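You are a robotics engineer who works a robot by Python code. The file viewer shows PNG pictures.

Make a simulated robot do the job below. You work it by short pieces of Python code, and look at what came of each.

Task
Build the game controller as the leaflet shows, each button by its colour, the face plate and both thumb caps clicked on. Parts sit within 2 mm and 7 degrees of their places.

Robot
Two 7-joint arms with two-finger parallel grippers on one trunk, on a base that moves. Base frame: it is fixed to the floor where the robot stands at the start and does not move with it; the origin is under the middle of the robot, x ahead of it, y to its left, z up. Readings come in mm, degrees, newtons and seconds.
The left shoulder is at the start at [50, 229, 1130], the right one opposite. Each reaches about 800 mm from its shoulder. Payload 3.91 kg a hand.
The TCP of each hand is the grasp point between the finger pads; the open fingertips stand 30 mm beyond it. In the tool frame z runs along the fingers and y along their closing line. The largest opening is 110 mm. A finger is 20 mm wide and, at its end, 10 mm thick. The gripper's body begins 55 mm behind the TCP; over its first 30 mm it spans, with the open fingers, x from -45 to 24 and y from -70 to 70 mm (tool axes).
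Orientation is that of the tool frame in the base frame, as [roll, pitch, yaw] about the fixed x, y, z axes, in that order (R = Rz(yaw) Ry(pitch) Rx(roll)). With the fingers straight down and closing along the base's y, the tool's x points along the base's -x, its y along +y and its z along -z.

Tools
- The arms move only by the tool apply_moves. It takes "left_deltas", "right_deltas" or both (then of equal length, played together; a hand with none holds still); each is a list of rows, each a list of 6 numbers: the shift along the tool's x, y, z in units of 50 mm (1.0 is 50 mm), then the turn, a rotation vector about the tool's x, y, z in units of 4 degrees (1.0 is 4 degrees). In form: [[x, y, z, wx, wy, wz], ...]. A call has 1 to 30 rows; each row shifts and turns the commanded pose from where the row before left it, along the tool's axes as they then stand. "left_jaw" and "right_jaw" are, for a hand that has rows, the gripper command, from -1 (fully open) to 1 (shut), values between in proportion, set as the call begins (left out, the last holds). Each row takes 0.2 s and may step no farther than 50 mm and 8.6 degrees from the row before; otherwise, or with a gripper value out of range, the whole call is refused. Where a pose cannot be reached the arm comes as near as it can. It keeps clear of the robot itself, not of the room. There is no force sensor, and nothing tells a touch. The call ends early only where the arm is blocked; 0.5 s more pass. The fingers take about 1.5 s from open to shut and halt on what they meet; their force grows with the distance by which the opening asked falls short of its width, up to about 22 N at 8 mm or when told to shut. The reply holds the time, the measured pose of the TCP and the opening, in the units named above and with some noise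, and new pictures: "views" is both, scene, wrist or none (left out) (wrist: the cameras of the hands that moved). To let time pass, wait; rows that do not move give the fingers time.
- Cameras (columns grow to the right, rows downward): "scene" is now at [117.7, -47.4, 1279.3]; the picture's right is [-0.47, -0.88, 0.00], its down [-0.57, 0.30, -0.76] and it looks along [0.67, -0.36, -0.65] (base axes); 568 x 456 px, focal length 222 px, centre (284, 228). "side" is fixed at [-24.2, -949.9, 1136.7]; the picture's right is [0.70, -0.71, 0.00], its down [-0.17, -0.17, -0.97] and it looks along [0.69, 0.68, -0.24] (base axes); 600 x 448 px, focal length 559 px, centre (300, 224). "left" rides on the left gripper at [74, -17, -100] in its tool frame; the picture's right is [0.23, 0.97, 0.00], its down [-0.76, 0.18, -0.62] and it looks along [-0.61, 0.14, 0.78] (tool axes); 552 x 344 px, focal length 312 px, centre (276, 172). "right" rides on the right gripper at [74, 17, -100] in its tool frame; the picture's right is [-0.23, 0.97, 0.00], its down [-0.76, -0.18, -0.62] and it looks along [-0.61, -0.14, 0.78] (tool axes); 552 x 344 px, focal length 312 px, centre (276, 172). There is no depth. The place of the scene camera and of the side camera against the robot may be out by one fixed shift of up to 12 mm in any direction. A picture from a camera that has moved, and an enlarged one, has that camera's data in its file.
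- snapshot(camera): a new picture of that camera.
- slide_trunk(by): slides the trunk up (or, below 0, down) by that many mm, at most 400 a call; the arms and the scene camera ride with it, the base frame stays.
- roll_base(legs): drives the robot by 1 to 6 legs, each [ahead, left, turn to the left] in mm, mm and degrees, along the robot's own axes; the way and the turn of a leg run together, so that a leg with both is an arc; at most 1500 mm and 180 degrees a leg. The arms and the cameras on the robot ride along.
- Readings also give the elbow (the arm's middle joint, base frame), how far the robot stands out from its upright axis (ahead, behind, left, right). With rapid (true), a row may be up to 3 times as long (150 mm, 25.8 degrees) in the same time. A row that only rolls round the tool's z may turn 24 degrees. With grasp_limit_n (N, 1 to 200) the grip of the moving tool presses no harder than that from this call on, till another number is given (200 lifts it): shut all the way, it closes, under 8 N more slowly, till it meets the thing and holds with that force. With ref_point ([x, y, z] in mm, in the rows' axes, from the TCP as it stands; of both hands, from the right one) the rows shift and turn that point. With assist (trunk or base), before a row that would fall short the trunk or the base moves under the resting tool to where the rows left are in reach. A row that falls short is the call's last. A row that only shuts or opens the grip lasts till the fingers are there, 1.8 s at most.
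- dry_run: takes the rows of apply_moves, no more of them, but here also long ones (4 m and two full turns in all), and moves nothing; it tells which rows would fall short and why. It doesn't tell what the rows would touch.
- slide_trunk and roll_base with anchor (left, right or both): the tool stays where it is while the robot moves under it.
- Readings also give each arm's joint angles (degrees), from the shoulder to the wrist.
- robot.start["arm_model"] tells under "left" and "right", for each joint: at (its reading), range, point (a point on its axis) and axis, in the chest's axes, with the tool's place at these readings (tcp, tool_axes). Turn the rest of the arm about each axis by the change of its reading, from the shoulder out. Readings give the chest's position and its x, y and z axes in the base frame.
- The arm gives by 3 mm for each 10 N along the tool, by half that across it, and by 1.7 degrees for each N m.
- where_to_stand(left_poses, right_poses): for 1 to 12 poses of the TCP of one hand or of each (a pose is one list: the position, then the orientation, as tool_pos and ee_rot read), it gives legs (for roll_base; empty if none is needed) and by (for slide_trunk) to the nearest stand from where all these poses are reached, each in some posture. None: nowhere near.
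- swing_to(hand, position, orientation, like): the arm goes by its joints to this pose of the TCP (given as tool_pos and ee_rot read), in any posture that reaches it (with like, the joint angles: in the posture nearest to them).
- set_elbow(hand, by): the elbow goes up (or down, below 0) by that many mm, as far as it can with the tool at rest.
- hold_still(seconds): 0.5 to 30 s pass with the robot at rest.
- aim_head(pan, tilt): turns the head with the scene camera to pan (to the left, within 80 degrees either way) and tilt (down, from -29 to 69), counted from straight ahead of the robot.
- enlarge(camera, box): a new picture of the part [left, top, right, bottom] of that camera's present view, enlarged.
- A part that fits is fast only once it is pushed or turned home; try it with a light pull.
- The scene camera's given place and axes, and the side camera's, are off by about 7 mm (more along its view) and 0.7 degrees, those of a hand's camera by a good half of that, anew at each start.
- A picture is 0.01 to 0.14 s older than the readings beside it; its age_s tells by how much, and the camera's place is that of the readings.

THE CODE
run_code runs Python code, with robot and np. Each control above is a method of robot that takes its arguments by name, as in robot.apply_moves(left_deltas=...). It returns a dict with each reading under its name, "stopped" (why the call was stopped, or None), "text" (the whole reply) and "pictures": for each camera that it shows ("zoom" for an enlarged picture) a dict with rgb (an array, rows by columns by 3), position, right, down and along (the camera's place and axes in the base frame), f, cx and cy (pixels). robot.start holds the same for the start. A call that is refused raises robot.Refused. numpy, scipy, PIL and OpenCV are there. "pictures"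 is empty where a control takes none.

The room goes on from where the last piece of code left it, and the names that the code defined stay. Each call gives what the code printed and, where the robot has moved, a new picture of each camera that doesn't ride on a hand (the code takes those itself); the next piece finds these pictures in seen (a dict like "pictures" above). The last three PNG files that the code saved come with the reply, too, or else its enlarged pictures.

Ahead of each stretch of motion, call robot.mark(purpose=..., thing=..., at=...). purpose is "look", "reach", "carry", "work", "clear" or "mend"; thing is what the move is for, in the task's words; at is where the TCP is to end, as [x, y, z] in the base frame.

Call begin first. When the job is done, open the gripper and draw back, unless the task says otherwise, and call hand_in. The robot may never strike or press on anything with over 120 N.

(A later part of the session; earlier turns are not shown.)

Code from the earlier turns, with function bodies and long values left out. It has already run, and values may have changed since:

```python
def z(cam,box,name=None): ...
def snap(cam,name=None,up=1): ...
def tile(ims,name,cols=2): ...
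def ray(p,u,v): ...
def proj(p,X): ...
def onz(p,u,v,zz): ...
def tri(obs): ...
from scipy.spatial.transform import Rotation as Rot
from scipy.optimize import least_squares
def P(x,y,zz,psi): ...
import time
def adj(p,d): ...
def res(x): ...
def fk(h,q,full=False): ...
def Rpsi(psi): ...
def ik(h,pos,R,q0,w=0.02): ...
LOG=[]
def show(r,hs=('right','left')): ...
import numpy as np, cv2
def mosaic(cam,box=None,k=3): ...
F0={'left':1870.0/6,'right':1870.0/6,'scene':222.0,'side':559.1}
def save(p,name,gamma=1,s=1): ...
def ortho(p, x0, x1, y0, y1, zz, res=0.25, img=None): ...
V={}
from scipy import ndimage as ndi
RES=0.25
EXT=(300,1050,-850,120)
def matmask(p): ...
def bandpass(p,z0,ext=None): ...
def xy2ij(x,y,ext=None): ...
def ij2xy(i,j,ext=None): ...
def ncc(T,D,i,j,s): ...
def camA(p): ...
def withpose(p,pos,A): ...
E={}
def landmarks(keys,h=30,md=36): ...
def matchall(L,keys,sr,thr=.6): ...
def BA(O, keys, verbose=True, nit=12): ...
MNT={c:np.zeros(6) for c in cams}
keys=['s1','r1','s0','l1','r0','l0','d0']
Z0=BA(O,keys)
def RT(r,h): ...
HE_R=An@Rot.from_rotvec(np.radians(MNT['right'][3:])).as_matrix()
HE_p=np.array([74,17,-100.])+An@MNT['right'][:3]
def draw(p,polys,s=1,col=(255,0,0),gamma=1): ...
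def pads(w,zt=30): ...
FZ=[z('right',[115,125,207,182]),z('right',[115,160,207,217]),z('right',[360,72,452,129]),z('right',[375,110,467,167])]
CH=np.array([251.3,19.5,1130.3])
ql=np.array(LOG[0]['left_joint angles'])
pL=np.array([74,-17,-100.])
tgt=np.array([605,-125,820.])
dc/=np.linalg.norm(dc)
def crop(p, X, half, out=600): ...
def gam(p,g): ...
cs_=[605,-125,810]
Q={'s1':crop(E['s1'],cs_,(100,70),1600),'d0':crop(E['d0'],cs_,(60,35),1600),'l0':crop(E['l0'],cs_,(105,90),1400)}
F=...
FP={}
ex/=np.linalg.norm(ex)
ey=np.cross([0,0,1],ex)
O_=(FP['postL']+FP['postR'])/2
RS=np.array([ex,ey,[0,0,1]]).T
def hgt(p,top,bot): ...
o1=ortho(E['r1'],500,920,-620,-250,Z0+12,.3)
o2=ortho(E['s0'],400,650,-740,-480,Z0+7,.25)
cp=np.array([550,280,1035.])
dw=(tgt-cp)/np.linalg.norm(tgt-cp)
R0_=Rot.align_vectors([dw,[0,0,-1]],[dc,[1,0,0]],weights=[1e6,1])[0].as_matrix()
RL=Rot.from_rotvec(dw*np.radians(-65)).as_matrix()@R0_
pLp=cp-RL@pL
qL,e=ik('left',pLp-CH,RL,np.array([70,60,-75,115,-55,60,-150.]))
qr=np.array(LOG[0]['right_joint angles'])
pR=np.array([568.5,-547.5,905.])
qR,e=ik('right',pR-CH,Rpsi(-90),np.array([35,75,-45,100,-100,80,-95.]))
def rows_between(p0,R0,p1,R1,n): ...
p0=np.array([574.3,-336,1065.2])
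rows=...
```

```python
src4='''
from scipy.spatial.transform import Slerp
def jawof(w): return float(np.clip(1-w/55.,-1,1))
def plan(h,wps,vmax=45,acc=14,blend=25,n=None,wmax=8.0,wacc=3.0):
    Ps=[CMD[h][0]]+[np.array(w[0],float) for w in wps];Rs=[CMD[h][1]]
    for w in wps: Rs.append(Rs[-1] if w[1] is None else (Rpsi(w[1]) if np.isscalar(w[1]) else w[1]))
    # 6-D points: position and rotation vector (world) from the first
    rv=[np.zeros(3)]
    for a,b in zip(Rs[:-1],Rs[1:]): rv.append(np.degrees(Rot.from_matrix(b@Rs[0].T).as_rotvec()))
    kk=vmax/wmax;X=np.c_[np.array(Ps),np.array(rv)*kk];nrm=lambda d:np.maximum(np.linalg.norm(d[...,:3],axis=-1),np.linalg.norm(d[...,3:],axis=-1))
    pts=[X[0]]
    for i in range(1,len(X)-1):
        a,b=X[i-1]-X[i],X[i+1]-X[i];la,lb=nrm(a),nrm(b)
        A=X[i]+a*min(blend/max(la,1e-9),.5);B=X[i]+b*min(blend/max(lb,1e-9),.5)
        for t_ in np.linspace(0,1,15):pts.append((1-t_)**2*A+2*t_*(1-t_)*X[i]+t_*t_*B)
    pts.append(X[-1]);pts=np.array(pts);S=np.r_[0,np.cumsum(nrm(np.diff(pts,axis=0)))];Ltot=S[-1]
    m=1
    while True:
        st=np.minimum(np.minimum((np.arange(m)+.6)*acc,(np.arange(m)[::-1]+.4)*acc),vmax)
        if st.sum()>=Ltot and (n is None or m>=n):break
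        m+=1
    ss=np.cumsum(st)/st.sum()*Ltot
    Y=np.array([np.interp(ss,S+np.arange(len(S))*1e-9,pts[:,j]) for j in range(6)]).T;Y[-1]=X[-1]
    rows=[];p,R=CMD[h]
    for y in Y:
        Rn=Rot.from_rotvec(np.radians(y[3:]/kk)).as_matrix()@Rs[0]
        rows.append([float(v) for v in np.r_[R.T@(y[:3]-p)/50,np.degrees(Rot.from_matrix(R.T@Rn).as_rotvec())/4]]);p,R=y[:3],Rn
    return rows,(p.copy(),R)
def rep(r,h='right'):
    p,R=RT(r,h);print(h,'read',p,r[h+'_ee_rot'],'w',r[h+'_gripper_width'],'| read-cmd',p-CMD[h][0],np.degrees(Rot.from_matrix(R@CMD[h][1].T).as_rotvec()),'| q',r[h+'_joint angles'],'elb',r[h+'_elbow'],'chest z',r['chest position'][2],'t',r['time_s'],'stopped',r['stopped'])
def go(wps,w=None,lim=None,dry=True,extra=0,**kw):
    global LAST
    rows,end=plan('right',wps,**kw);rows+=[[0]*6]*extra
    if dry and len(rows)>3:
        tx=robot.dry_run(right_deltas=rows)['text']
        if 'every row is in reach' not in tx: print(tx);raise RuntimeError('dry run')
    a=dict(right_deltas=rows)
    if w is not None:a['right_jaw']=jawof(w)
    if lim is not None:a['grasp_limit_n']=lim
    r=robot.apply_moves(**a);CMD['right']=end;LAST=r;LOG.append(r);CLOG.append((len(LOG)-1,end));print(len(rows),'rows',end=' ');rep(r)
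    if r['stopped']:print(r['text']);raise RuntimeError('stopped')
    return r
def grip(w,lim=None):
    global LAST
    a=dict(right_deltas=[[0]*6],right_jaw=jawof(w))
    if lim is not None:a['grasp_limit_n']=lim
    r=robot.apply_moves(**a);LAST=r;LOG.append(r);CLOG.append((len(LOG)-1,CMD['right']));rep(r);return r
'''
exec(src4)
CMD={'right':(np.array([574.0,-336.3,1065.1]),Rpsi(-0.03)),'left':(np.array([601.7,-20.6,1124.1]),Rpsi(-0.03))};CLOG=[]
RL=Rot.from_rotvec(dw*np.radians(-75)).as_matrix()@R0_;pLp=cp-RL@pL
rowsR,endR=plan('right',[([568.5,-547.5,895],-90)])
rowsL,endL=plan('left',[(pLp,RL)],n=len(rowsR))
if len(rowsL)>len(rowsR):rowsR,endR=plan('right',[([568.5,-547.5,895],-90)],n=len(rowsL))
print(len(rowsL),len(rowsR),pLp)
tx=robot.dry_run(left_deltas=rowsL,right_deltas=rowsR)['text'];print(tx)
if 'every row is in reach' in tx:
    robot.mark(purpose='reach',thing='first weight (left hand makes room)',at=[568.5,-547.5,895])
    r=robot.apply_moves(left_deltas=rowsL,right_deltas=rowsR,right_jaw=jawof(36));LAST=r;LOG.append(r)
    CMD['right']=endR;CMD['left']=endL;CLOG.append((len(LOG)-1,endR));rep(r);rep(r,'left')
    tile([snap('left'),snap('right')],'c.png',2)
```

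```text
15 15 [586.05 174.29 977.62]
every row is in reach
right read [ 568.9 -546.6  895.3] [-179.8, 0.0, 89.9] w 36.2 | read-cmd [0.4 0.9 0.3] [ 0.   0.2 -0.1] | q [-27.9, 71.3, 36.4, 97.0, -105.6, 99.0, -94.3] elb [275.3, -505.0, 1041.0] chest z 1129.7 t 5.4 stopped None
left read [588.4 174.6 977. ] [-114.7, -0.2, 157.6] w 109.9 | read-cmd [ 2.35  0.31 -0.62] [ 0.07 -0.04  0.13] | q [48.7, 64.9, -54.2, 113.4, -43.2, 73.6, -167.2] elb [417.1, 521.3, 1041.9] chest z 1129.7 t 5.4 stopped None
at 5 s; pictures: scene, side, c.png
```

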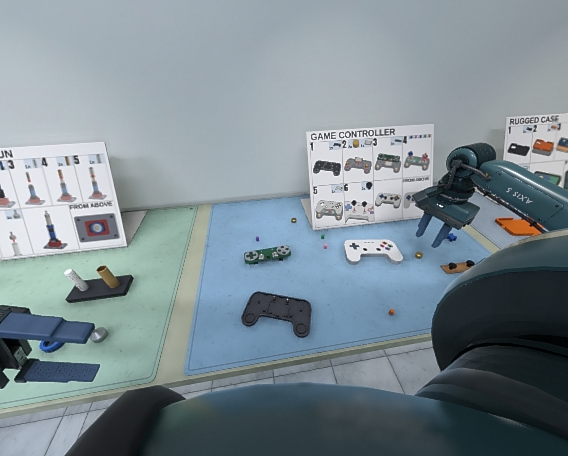

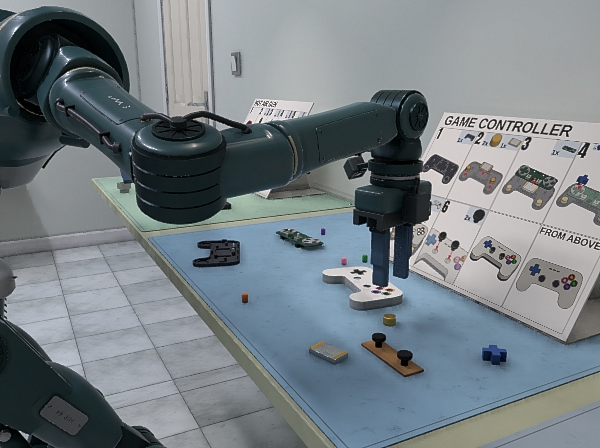

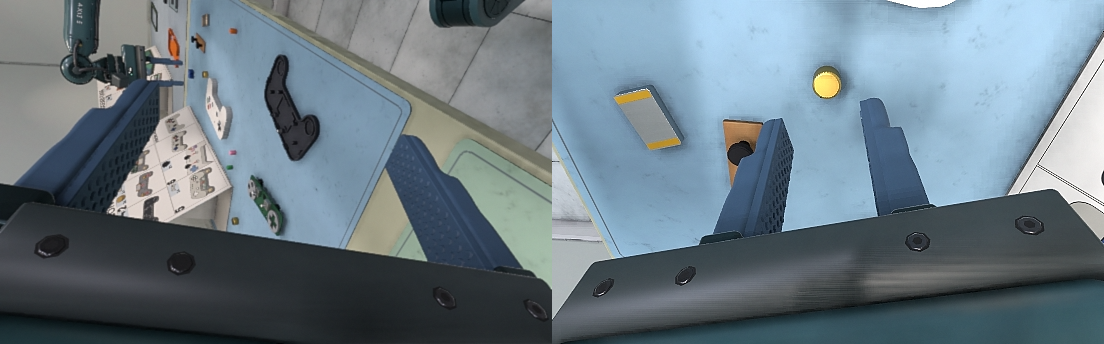

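```python
src5='''
def addmap(k,D,m,ext,wt):
    i0=int(round((EXT[1]-ext[1])/RES));j0=int(round((EXT[3]-ext[3])/RES))
    m2=cv2.erode(m,np.ones((17,17),np.uint8))*wt
    MAPS[i0:i0+D.shape[0],j0:j0+D.shape[1]]+=D*m2;MAPW[i0:i0+D.shape[0],j0:j0+D.shape[1]]+=m2
def localise(p,ext=None,sr=28,h=36,verbose=True,add=0):
    if ext is None:
        H_,W_=p['rgb'].shape[:2];c=np.array([onz(p,u,v,Z0) for u in(0,W_/2,W_) for v in(0,H_/2,H_)])
        c0=onz(p,W_/2,H_/2,Z0);c=np.clip(c,c0-190,c0+190)
        ext=(max(EXT[0],int(c[:,0].min())-12),min(EXT[1],int(c[:,0].max())+12),max(EXT[2],int(c[:,1].min())-12),min(EXT[3],int(c[:,1].max())+12))
    i0=int(round((EXT[1]-ext[1])/RES));j0=int(round((EXT[3]-ext[3])/RES))
    for it,(s_,hh) in enumerate(((sr,h),(6,28))):
        D,m=bandpass(p,Z0,ext);sl=(slice(i0,i0+D.shape[0]),slice(j0,j0+D.shape[1]))
        Mw=MAPW[sl];Mp=(MAPS[sl]/np.maximum(Mw,1e-6)).astype(np.float32)
        ok=cv2.erode(((Mw>0)&(m>0)).astype(np.uint8),np.ones((2*hh-17,2*hh-17),np.uint8))>0
        sc_=cv2.cornerMinEigenVal(Mp,21,3)*ok;mx=ndi.maximum_filter(sc_,size=25)
        I,J=np.nonzero((sc_==mx)&(sc_>np.percentile(sc_[ok],40))&ok);X=[];U=[];W=[]
        for i,j in zip(I,J):
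            if min(i,j)<hh or i>=D.shape[0]-hh or j>=D.shape[1]-hh:continue
            r=ncc(Mp[i-hh:i+hh+1,j-hh:j+hh+1],D,i,j,s_)
            if r is None or r[2]<.55:continue
            X.append([*ij2xy(i,j,ext),Z0]);U.append([*ij2xy(r[0],r[1],ext),Z0]);W.append(r[2])
        X=np.array(X);U=proj(p,np.array(U));W=np.array(W)**2;A=camA(p);mmpx=np.linalg.norm(X-p['position'],axis=1)/p['f']
        def f(d):
            q=withpose(p,p['position']+d[:3],Rot.from_rotvec(np.radians(d[3:])).as_matrix()@A)
            return np.r_[((proj(q,X)-U)*(mmpx*W)[:,None]).ravel(),d[:3]*.004,d[3:]*.02]
        d=np.zeros(6)
        for fs in(2,.5,.1):sol=least_squares(f,d,loss='cauchy',f_scale=fs);d=sol.x
        p=withpose(p,p['position']+d[:3],Rot.from_rotvec(np.radians(d[3:])).as_matrix()@A)
    e=np.abs(sol.fun[:-6]);sd=np.sqrt(np.diag(np.linalg.inv(sol.jac.T@sol.jac)))*np.median(e)*1.5
    if verbose:print('loc: n',len(X),'med %.3f'%np.median(e),'inl %.2f'%np.mean(e<.15),'sd',sd)
    if add:
        D,m=bandpass(p,Z0,ext);addmap(None,D,m,ext,add)
    return p
def toolof(p):
    R=camA(p)@HE_R.T;return p['position']-R@HE_p,R
def psiof(R): return np.degrees(np.arctan2(-R[1,0],-R[0,0]))
def tilt(R): return np.degrees(np.array([R[0,2],R[1,2]]))
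RV=[]
def view(name,box=None,k=3,add=0,gmin=None):
    p=mosaic('right',box,k);tp,tR=RT(LAST,'right')
    cp_,cR=CMD['right'];q=withpose(p,cp_+cR@HE_p,cR@HE_R)
    q['gmin']=gmin or 0.62*np.percentile(p['rgb'][...,1],75)
    q=localise(q,add=add);E[name]=q;V[name]=p
    RV.append(dict(name=name,cam=(q['position'].copy(),camA(q)),read=(tp,tR),cmd=(cp_.copy(),cR.copy()),camread=(p['position'],camA(p)),q=np.array(LAST['right_joint angles']),w=LAST['right_gripper_width']))
    vp,vR=toolof(q);print('vis tool',vp,'psi %.2f'%psiof(vR),'tilt',tilt(vR),'| vis-cmd',vp-cp_,np.degrees(Rot.from_matrix(vR@cR.T).as_rotvec()),'| vis-read',vp-tp,np.degrees(Rot.from_matrix(vR@tR.T).as_rotvec()))
    return q
'''
exec(src5)
BP={k:bandpass(E[k],Z0) for k in keys}
MAPS=np.zeros(BP['s0'][0].shape,np.float32);MAPW=MAPS.copy()
for k,wt in dict(s0=1,s1=1.5,r1=1.5,l1=1.2,r0=.3,l0=.3,d0=.4).items():addmap(k,*BP[k],EXT,wt)
HE_R=Rot.from_euler('ZXZ',[-76.63,38.16,179.81],degrees=True).as_matrix();HE_p=np.array([75.05,18.9,-104.7])
for k,rr in(('r0',robot.start),('r1',LOG[0])):
    RV.append(dict(name=k,cam=(E[k]['position'].copy(),camA(E[k])),read=RT(rr,'right'),cmd=None,camread=(V[k]['position'],camA(V[k])),q=None,w=109.7))
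t=time.time();q=view('r2',add=2);print(time.time()-t)
pl=mosaic('left',[138,0,414,229],6);V['l2']=pl
A_=camA(pl);pl=withpose(pl,pl['position']+A_@MNT['left'][:3],A_@Rot.from_rotvec(np.radians(MNT['left'][3:])).as_matrix());pl['gmin']=80
E['l2']=localise(pl);print(E['l2']['position']-pl['position'])
FZ2=[z('right',[185,105,277,162]),z('right',[185,145,277,202]),z('right',[280,85,372,142]),z('right',[280,130,372,187])]
tile([draw(withpose(q_,HE_p,HE_R),pads(36.2),1.6,gamma=.7) for q_ in FZ2],'a.png');save(E['l2'],'b.png',.7,.8)
```

```text
loc: n 112 med 0.057 inl 0.80 sd [0.1  0.11 0.06 0.03 0.02 0.01]
vis tool [ 568.68 -547.63  895.65] psi -89.99 tilt [-0.03  0.08] | vis-cmd [ 0.18 -0.13  0.65] [0.08 0.03 0.01] | vis-read [-0.22 -1.03  0.35] [ 0.08 -0.17  0.11]
8.311835527420044
loc: n 299 med 0.037 inl 0.88 sd [0.04 0.03 0.05 0.   0.   0.  ]
[-1.2  -2.76 -0.2 ]
at 5 s; pictures: a.png, b.png
```

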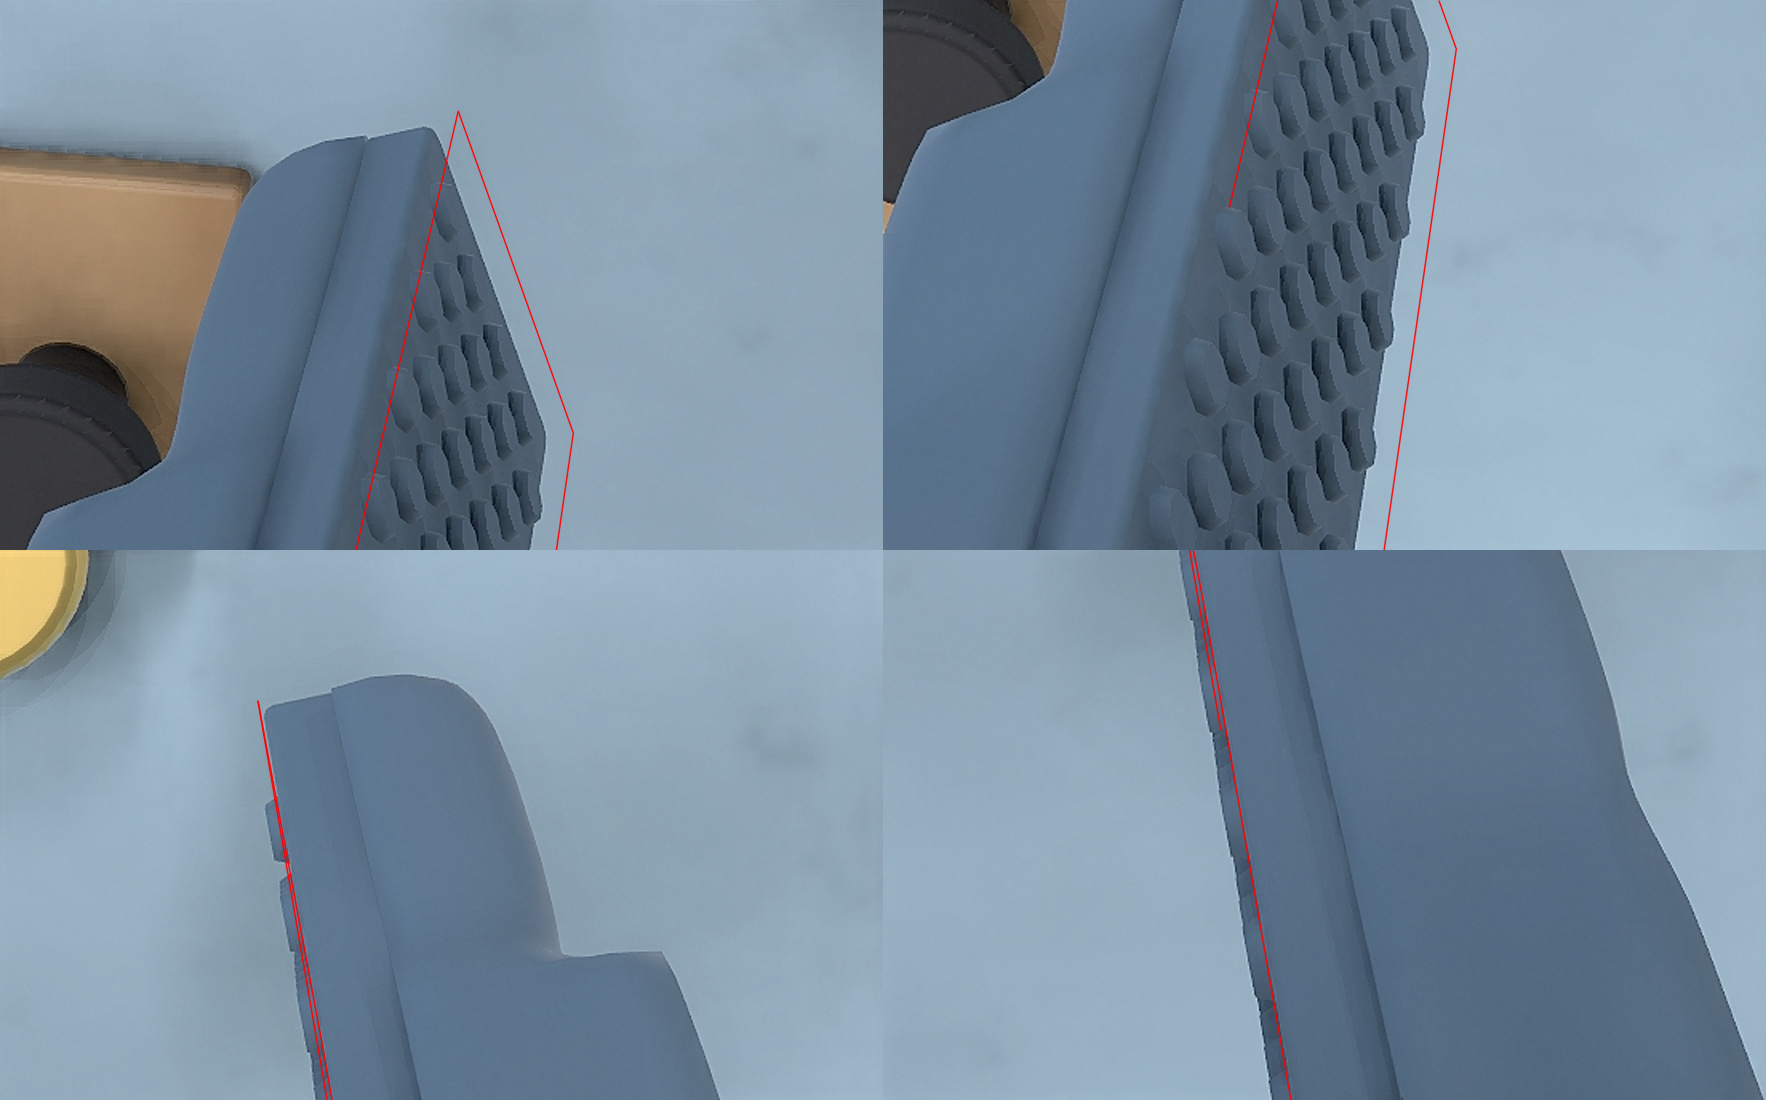

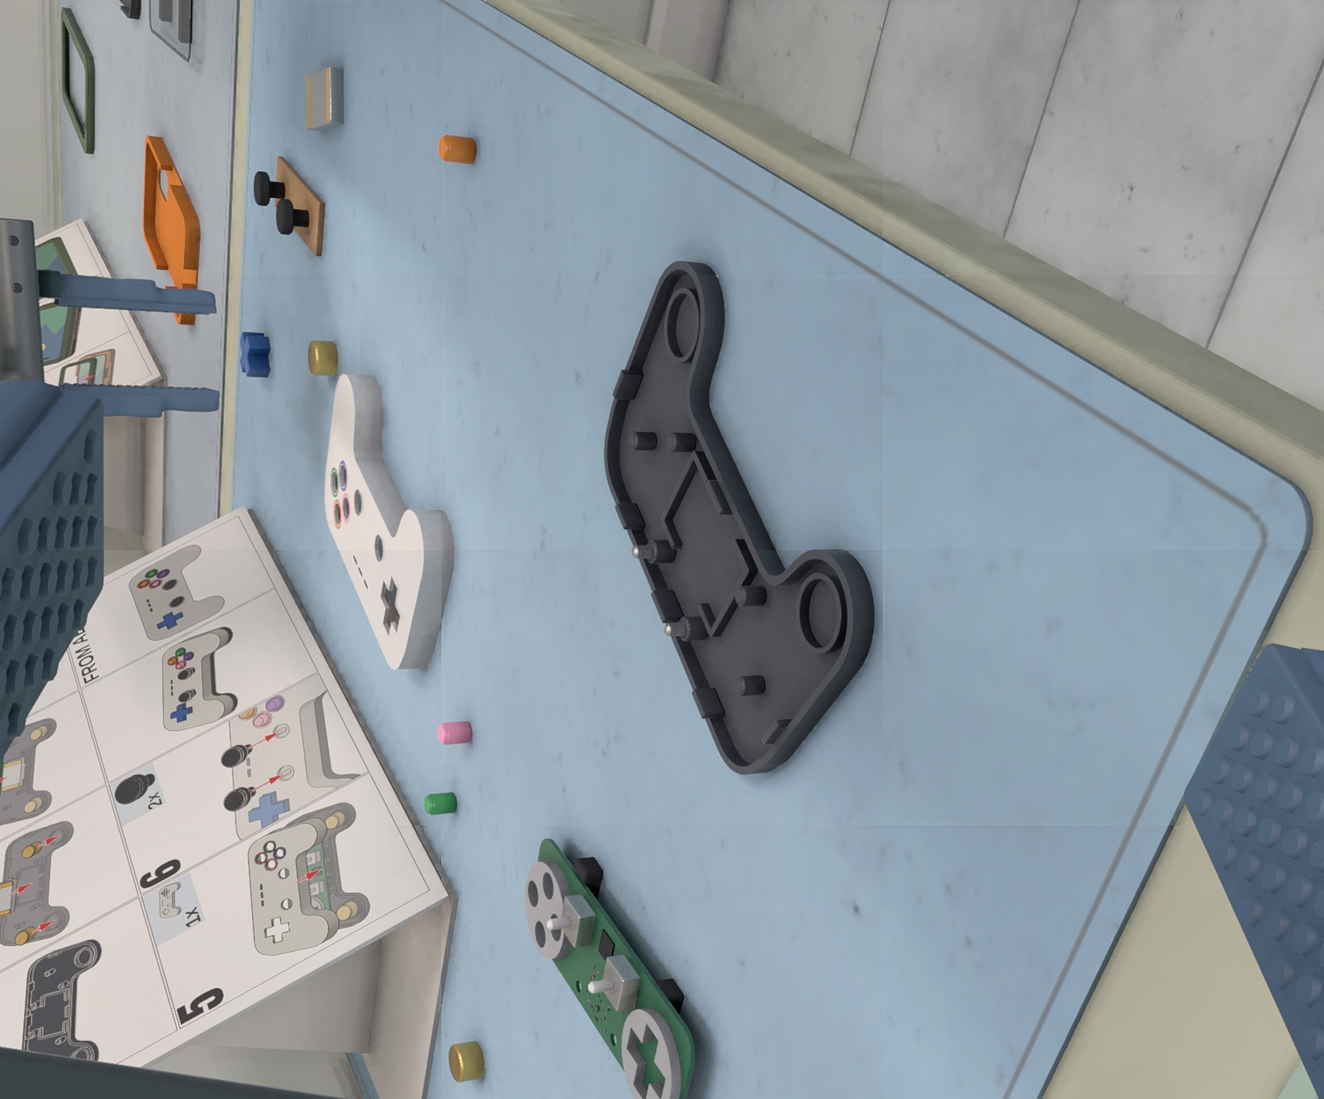

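```python
obs=[(FZ[0],109.7,-1,'tip',[(431,87),(577,362)]),(FZ[0],109.7,-1,'end',[(365,91),(416,81)]),(FZ[0],109.7,-1,'far',[(579,385),(510,548)]),
(FZ2[0],36.2,-1,'tip',[(436,135),(543,428)]),(FZ2[0],36.2,-1,'end',[(370,139),(425,127)]),(FZ2[1],36.2,-1,'far',[(543,75),(474,548)]),
(FZ[2],109.7,1,'tip',[(279,130),(283,460)]),(FZ[2],109.7,1,'end',[(288,111),(352,98)]),(FZ[3],109.7,1,'far',[(157,140),(382,525)]),
(FZ2[2],36.2,1,'tip',[(265,165),(277,245)]),(FZ2[2],36.2,1,'end',[(272,156),(328,143)])]
def ff(x):
    o=[];R=Rot.from_rotvec(np.radians(x[5:8])).as_matrix()@HE_R
    for q_,w,s_,kind,pts in obs:
        y=s_*(w/2+x[3]);hx=x[4]
        Ls={'tip':[[hx,y,30],[-hx,y,30]],'end':[[hx-.15,y,29.85],[hx-.15,y+s_*4,29.85]],'far':[[-hx,y,30],[-hx,y,0]]}[kind]
        a,b=proj(withpose(q_,x[:3],R),np.array(Ls,float))*1.6;n=np.array([b[1]-a[1],a[0]-b[0]]);n/=np.linalg.norm(n)
        o+=[(np.array(p_)-a)@n/2 for p_ in pts]
    return np.r_[o,x[5:8]/.08,(x[4]-10)/.3]
sol=least_squares(ff,np.r_[HE_p,.5,10,0,0,0]);print(sol.x,np.sqrt(np.diag(np.linalg.inv(sol.jac.T@sol.jac))),sol.fun)
HE_p=sol.x[:3].copy();PADB=sol.x[3]
def fixedcam(cam,ref,X,zoom=6):
    p0=E[ref];k=p0['f']/F0[cam];W_,H_={'side':(600,448),'left':(552,344),'scene':(568,456),'right':(552,344)}[cam]
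    uv=(proj(p0,X)-[p0['cx'],p0['cy']])/k+[W_/2,H_/2];w,h=W_/zoom,H_/zoom
    x0=float(np.clip(round(uv[0]-w/2),0,W_-w));y0=float(np.clip(round(uv[1]-h/2),0,H_-h))
    return withpose(z(cam,[x0,y0,x0+w,y0+h]),p0['position'],camA(p0))
def fingers(w,pose,th=10):
    p,R=pose;o=[]
    for s_ in(-1,1):
        y0=s_*(w/2+PADB);y1=y0+s_*th
        o.append(np.array([[10,y0,0],[10,y0,30],[-10,y0,30],[-10,y0,0]])@R.T+p);o.append(np.array([[10,y0,30],[10,y1,30],[-10,y1,30],[-10,y0,30]])@R.T+p)
    return o
tp=toolof(E['r2']);print(tp[0],psiof(tp[1]),tilt(tp[1]))
q1=fixedcam('side','d0',tp[0]-[0,0,25]);q2=fixedcam('left','l2',tp[0]-[0,0,25])
tile([draw(q1,fingers(36.2,tp),1.6,gamma=.7),draw(crop(q2,tp[0]-[0,0,25],(50,35),960),fingers(36.2,tp),1,gamma=.7)],'a.png')
```

```text
[  74.24   19.19 -103.05    0.58    9.81   -0.08   -0.01    0.04] [0.21 0.18 0.25 0.07 0.05 0.06 0.08 0.04] [ 0.61 -0.55 -0.35  0.11 -0.06  0.05 -0.21 -0.24  0.35  0.26 -0.77  0.96 -0.23 -0.2   0.37  0.    0.16  0.36  0.66 -0.81 -0.3   0.18 -0.95 -0.08
  0.46 -0.65]
[ 568.39 -546.82  897.31] -89.99022034985445 [-0.03  0.08]
at 5 s; pictures: a.png
```

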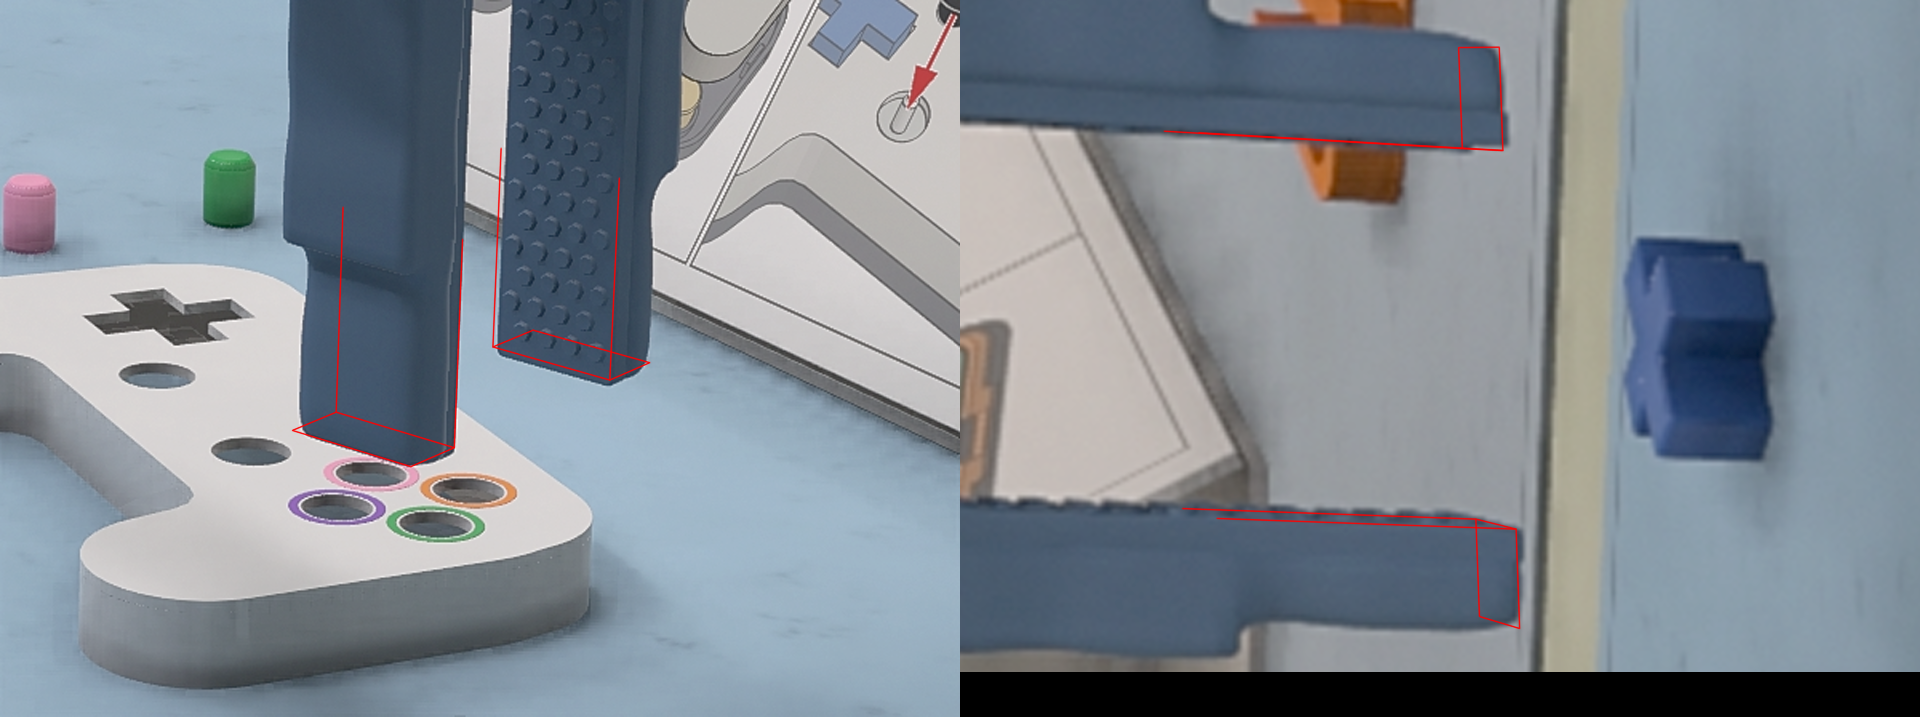

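```python
HE_p=np.array([74.6,19.2,-103.7])
src6='''
TH=np.linspace(0,2*np.pi,73)
def circ(c,r,a0=None,a1=None,R=None):
    t_=TH if a0 is None else np.radians(np.linspace(a0,a1,37));P_=np.c_[r*np.cos(t_),r*np.sin(t_),0*t_]
    return np.array(c,float)+(P_ if R is None else P_@R.T)
def cylpts(c,r,h,ft=1.,fb=0.,R=None):
    o=[]
    for a in np.radians([0,30,60,90]):
        o.append(circ([0,0,h-ft+ft*np.sin(a)],r-ft+ft*np.cos(a)));o.append(circ([0,0,fb-fb*np.sin(a)],r-fb+fb*np.cos(a)))
    o=np.vstack(o)
    return np.array(c,float)+(o if R is None else o@R.T)
def hull(p,P_):
    uv=proj(p,P_);i=cv2.convexHull(uv.astype(np.float32),returnPoints=False).ravel();return P_[np.r_[i,i[0]]]
def sdist(poly,pts):
    a,b=poly[:-1],poly[1:];d=b-a;l2=(d*d).sum(1)+1e-12
    t_=np.clip(((pts[:,None]-a)*d).sum(2)/l2,0,1);v=pts[:,None]-(a+t_[...,None]*d);dd=np.linalg.norm(v,axis=2);j=dd.argmin(1);n=np.arange(len(pts))
    return dd[n,j]*np.sign(v[n,j,0]*d[j,1]-v[n,j,1]*d[j,0])
def edges(p,poly,srch,step,img,thr,mode=None):
    S=np.r_[0,np.cumsum(np.linalg.norm(np.diff(poly,axis=0),axis=1))]
    if S[-1]<step*1.5:return np.zeros((0,2))
    ss=np.arange(step/2,S[-1],step);I=lambda s_:np.c_[np.interp(s_,S,poly[:,0]),np.interp(s_,S,poly[:,1])]
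    c=I(ss);tn=I(ss+step/2)-I(ss-step/2);tn/=np.linalg.norm(tn,axis=1)[:,None]+1e-9;n=np.c_[tn[:,1],-tn[:,0]]
    o=np.arange(-srch-1,srch+1.01,.5);pr=0
    for a in(-step/3,0,step/3):
        G=(c+a*tn)[:,None]+o[None,:,None]*n[:,None]-.5
        pr=pr+cv2.remap(img,G[...,0].astype(np.float32),G[...,1].astype(np.float32),cv2.INTER_LINEAR,borderMode=cv2.BORDER_REPLICATE)/3
    g=pr[:,2:]-pr[:,:-2]
    g=np.linalg.norm(g,axis=2) if g.ndim==3 else np.abs(g)
    o=o[1:-1];j=(g*np.exp(-.5*(o/(srch*1.2))**2)).argmax(1);ii=np.arange(len(c));ok=(j>0)&(j<len(o)-1)&(g[ii,j]>thr)&(c[:,0]>3)&(c[:,1]>3)&(c[:,0]<img.shape[1]-3)&(c[:,1]<img.shape[0]-3)
    j=np.clip(j,1,len(o)-2);den=g[ii,j-1]-2*g[ii,j]+g[ii,j+1];ok&=den<0
    dj=np.clip(.5*(g[ii,j-1]-g[ii,j+1])/np.minimum(den,-1e-9),-1,1)
    return (c+(o[j]+.5*dj)[:,None]*n)[ok]
def fit(model,x0,views,srch=(2,1,.5,.35),thr=.02,prior=None,verbose=True,chroma=False,fs=.08):
    x=np.array(x0,float);imgs=[]
    for p in views:
        a=np.log(cv2.GaussianBlur(p['rgb'].astype(np.float32),(0,0),.9)+12)
        imgs.append(a-a.mean(2,keepdims=True)*(.85 if chroma else 0))
    for sm in srch:
        Ed=[]
        for p,img in zip(views,imgs):
            e=[]
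            for P_ in model(x,p):
                k=p['f']/((P_.mean(0)-p['position'])@p['along']);e.append((edges(p,proj(p,P_),max(sm*k,1.5),max(.5*k,2),img,thr),k))
            Ed.append(e)
        def f(x,split=False):
            o=[]
            for p,e in zip(views,Ed):
                o.append(np.concatenate([sdist(proj(p,P_),pts)/k if len(pts) else np.zeros(0) for P_,(pts,k) in zip(model(x,p),e)]+[np.zeros(0)]))
            if split:return o
            if prior is not None:o.append(np.array(prior(x),float))
            return np.concatenate(o)
        sol=least_squares(lambda d:f(x+d),np.zeros(len(x)),loss='cauchy',f_scale=max(fs,sm/4),diff_step=None,jac='2-point',x_scale=1.);x=x+sol.x
    if verbose:print('fit',x,[(len(o),round(float(np.median(np.abs(o))),3) if len(o) else 0,round(float(np.mean(np.abs(o)<.15)),2) if len(o) else 0) for o in f(x,True)])
    return x
def sheet(model,x,views,X,half,name,out=600,cols=3,gamma=.75,col=(255,0,0)):
    tile([draw(crop(p,X,half,out),model(x,p),1,col,gamma) for p in views],name,cols)
'''
exec(src6)
mw=lambda x,p:[hull(p,cylpts([x[0],x[1],Z0],x[2],x[3],1.))]
vs=[E[k] for k in('r2','r1','r0','d0','s1','l2')]
W2=fit(mw,[568.5,-547.5,8.8,12],vs,chroma=True);sheet(mw,W2,vs,[*W2[:2],Z0+6],(16,13),'a.png')
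vs=[E[k] for k in('s0','s1','l2')]
W1=fit(mw,[*onz(E['s1'],683,237,Z0+12)[:2],W2[2],W2[3]],vs,chroma=True);sheet(mw,W1,vs,[*W1[:2],Z0+6],(16,13),'b.png')
mb=lambda x,p:[hull(p,cylpts([x[0],x[1],Z0],x[2],x[3],1.6))]
BT={}
for n,uv,ks in(('orange',(1272,783),('s1','r0','l0','d0','l2')),('pink',(873,390),('s1','r1','d0','l2')),('green',(856,333),('s1','r1','d0','l2')),('purple',(463,346),('s1','s0','d0'))):
    BT[n]=fit(mb,[*onz(E['s1'],*uv,Z0+14)[:2],4.8,14],[E[k] for k in ks],chroma=True)
```

```text
fit [ 568.77 -547.87    8.56   11.89] [(117, 0.1, 0.59), (116, 0.14, 0.54), (117, 0.136, 0.56), (122, 0.169, 0.48), (72, 0.244, 0.25), (70, 0.209, 0.29)]
fit [ 875.98 -319.42    8.07   11.52] [(42, 0.212, 0.38), (52, 0.134, 0.6), (75, 0.24, 0.37)]
fit [ 481.96 -344.47    4.62   13.12] [(58, 0.191, 0.31), (80, 0.143, 0.57), (94, 0.181, 0.39), (87, 0.124, 0.55), (71, 0.137, 0.55)]
fit [ 721.61 -338.26    4.76   13.67] [(45, 0.11, 0.56), (61, 0.154, 0.49), (75, 0.088, 0.68), (63, 0.128, 0.57)]
fit [ 759.99 -356.01    4.5    13.43] [(41, 0.197, 0.49), (56, 0.123, 0.57), (71, 0.156, 0.49), (59, 0.087, 0.64)]
fit [ 847.23 -173.9     4.41   13.47] [(41, 0.11, 0.61), (34, 0.122, 0.56), (56, 0.144, 0.5)]
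at 5 s; pictures: a.png, b.png
```

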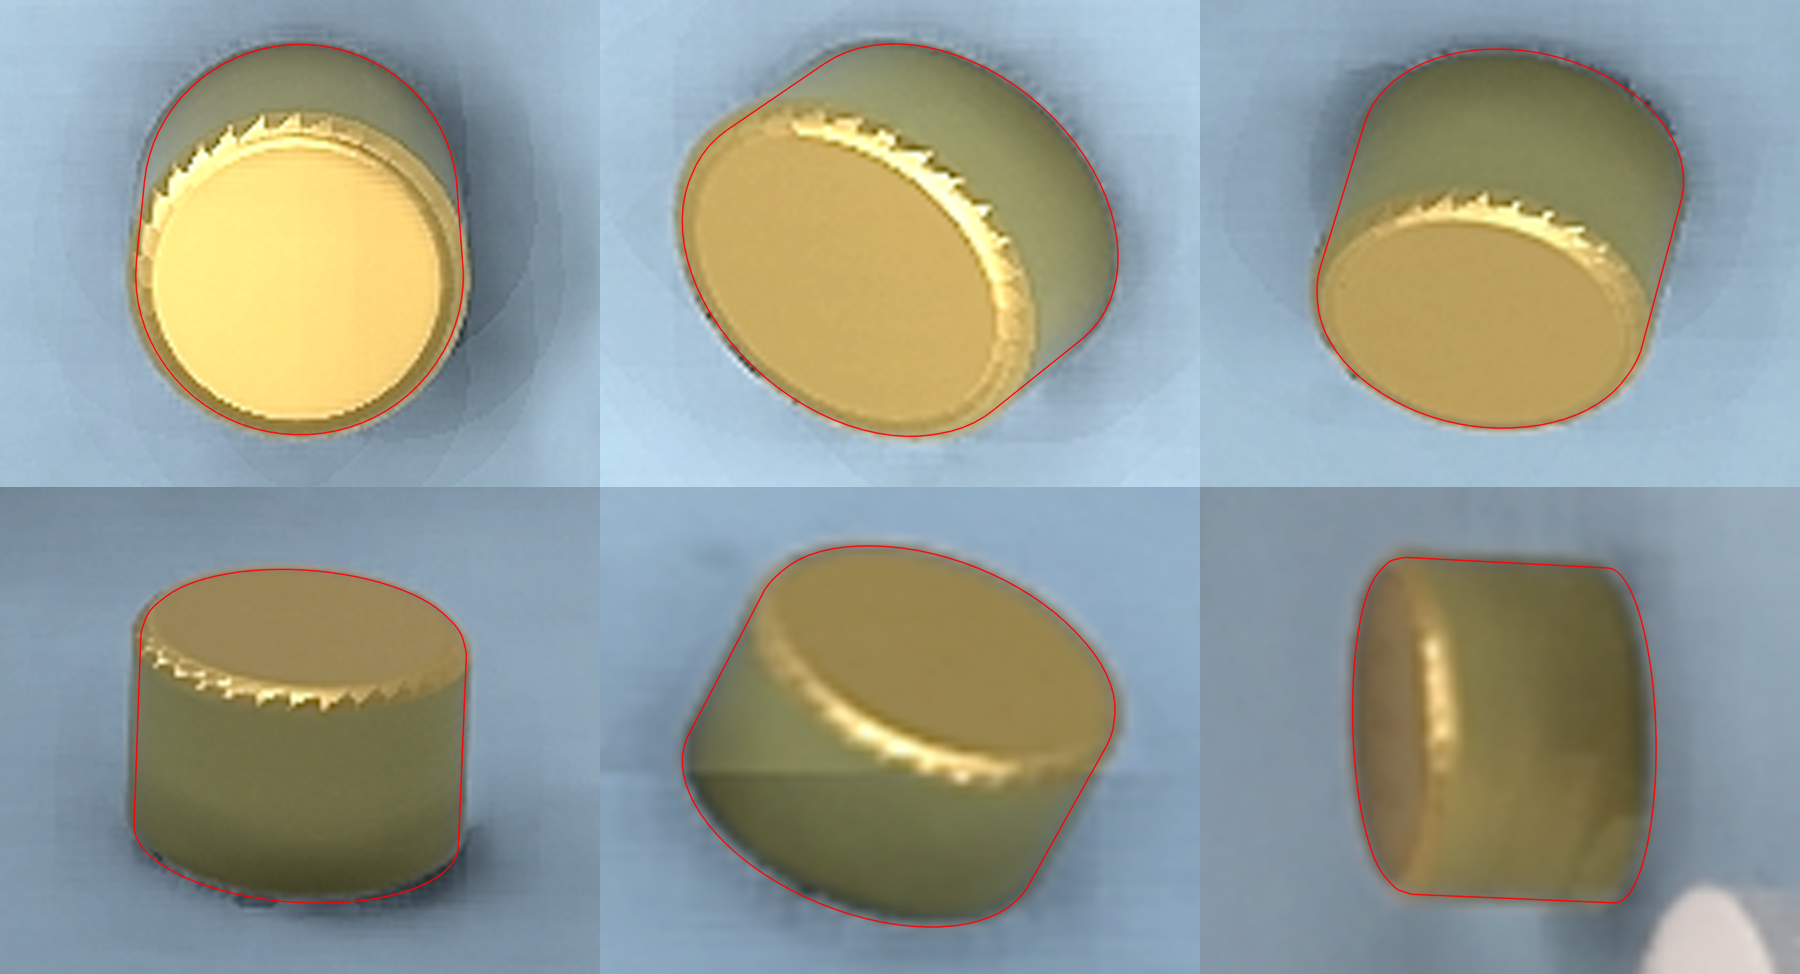

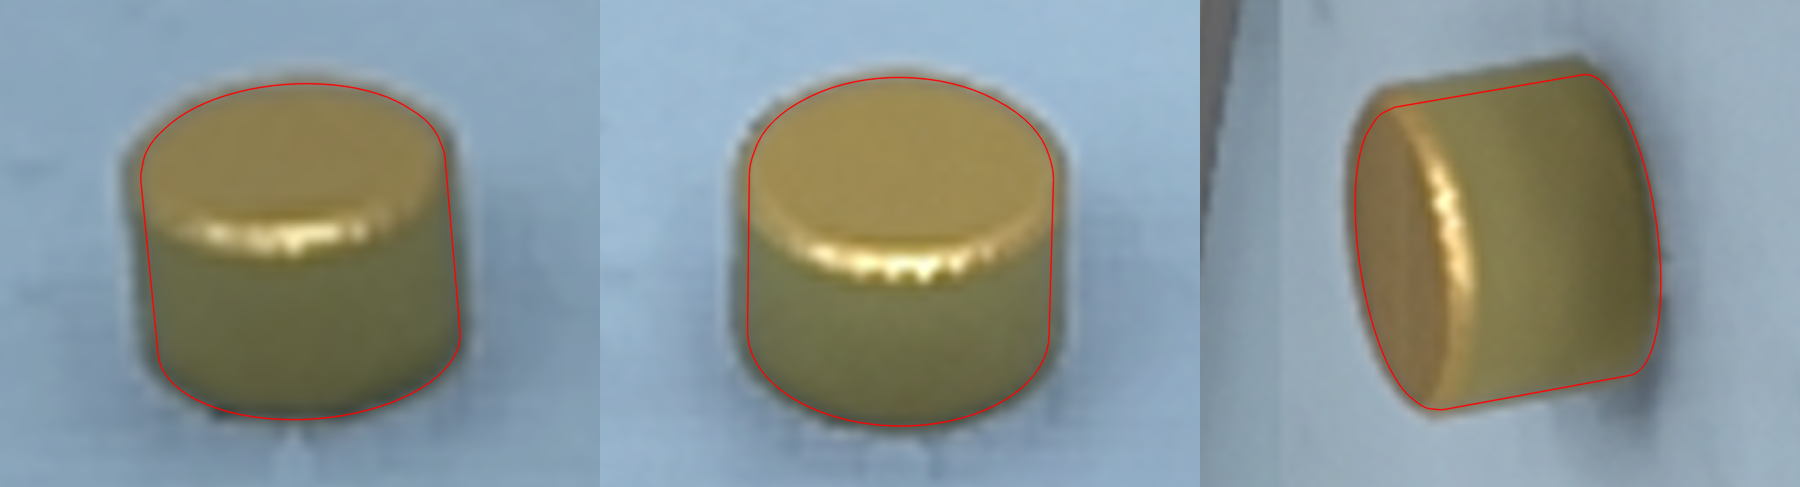

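```python
src6=src6.replace("a=np.log(cv2.GaussianBlur(p['rgb'].astype(np.float32),(0,0),.9)+12)","a=cv2.GaussianBlur(p['rgb'].astype(np.float32),(0,0),.8)/100").replace("a-a.mean(2,keepdims=True)*(.85 if chroma else 0)","a-a.mean(2,keepdims=True)*(.6 if chroma else 0)").replace("thr=.02","thr=.012")
exec(src6)
mw=lambda x,p:[hull(p,cylpts([x[0],x[1],Z0],x[2],x[3],1.,.8))]
vs=[E[k] for k in('r2','r1','r0','d0','s1','l2')]
W2=fit(mw,[568.7,-547.8,9,12],vs,srch=(1,.5,.35));sheet(mw,W2,vs,[*W2[:2],Z0+6],(16,13),'a.png')
W1=fit(mw,[*W1[:2],9,12],[E[k] for k in('s0','s1','l2')],srch=(1,.5,.35))
mb=lambda x,p:[hull(p,cylpts([x[0],x[1],Z0],x[2],x[3],1.6,.8))]
for n,ks in(('orange',('s1','r0','l0','d0','l2')),('pink',('s1','r1','d0','l2')),('green',('s1','r1','d0','l2')),('purple',('s1','s0','d0'))):
    BT[n]=fit(mb,[*BT[n][:2],4.8,14],[E[k] for k in ks],srch=(1,.5,.35))
def Rz(a): return Rot.from_euler('z',a,degrees=True).as_matrix()
def sh(x,P_): return np.array(P_,float)@Rz(x[2]-90).T+[x[0],x[1],Z0]   # x: centre x,y, heading of 'up'
def mshell(x,p):
    a,b,ri,ro,h,bx,by0,by1,bh=x[3:12];o=[]
    for s_ in(-1,1):
        o+=[sh(x,circ([s_*a,b,h],ri)),sh(x,circ([s_*a,b,h],ro))]
        o+=[sh(x,[[s_*bx,by0,bh],[s_*bx,by1,bh]]),sh(x,[[s_*(bx+1.8),by0,bh],[s_*(bx+1.8),by1,bh]])]
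        for y,dy in((by0,-1.8),(by1,1.8)):o+=[sh(x,[[s_*bx,y,bh],[s_*13,y,bh]]),sh(x,[[s_*bx,y+dy,bh],[s_*13,y+dy,bh]])]
    return o
vs=[E[k] for k in('s1','l0','d0','l2')]
SH=fit(mshell,[*O_[:2],-39.82,56.8,-40.95,9.4,11,5.5,22.2,-19.3,7.2,5.3],vs,srch=(.7,.5,.35,.3))
sheet(mshell,SH,vs,sh(SH,[0,-22,5]),(78,60),'b.png',950,2,.55)
```

```text
fit [ 568.68 -547.81    8.9    11.88] [(123, 0.079, 0.72), (119, 0.079, 0.97), (117, 0.047, 0.87), (117, 0.044, 0.79), (73, 0.055, 0.82), (73, 0.126, 0.58)]
fit [ 875.41 -319.13    8.82   11.86] [(45, 0.067, 0.76), (55, 0.077, 0.84), (78, 0.093, 0.82)]
fit [ 481.9  -344.48    4.87   13.  ] [(59, 0.05, 0.8), (81, 0.057, 0.95), (96, 0.037, 0.92), (88, 0.073, 0.82), (72, 0.071, 0.72)]
fit [ 721.65 -338.31    4.89   13.3 ] [(44, 0.068, 0.7), (60, 0.063, 0.95), (74, 0.072, 0.78), (61, 0.035, 0.8)]
fit [ 760.   -356.05    4.86   13.35] [(42, 0.066, 0.74), (58, 0.072, 0.76), (73, 0.059, 0.79), (60, 0.057, 0.8)]
fit [ 847.52 -173.98    4.87   13.23] [(42, 0.037, 0.86), (35, 0.032, 0.83), (61, 0.094, 0.7)]
fit [ 608.26 -127.36  -39.84   56.89  -33.96    9.48   10.79    5.39   22.55  -12.56   14.63    5.29] [(567, 0.059, 0.8), (733, 0.03, 0.95), (464, 0.197, 0.44), (621, 0.087, 0.59)]
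at 5 s; pictures: a.png, b.png
```

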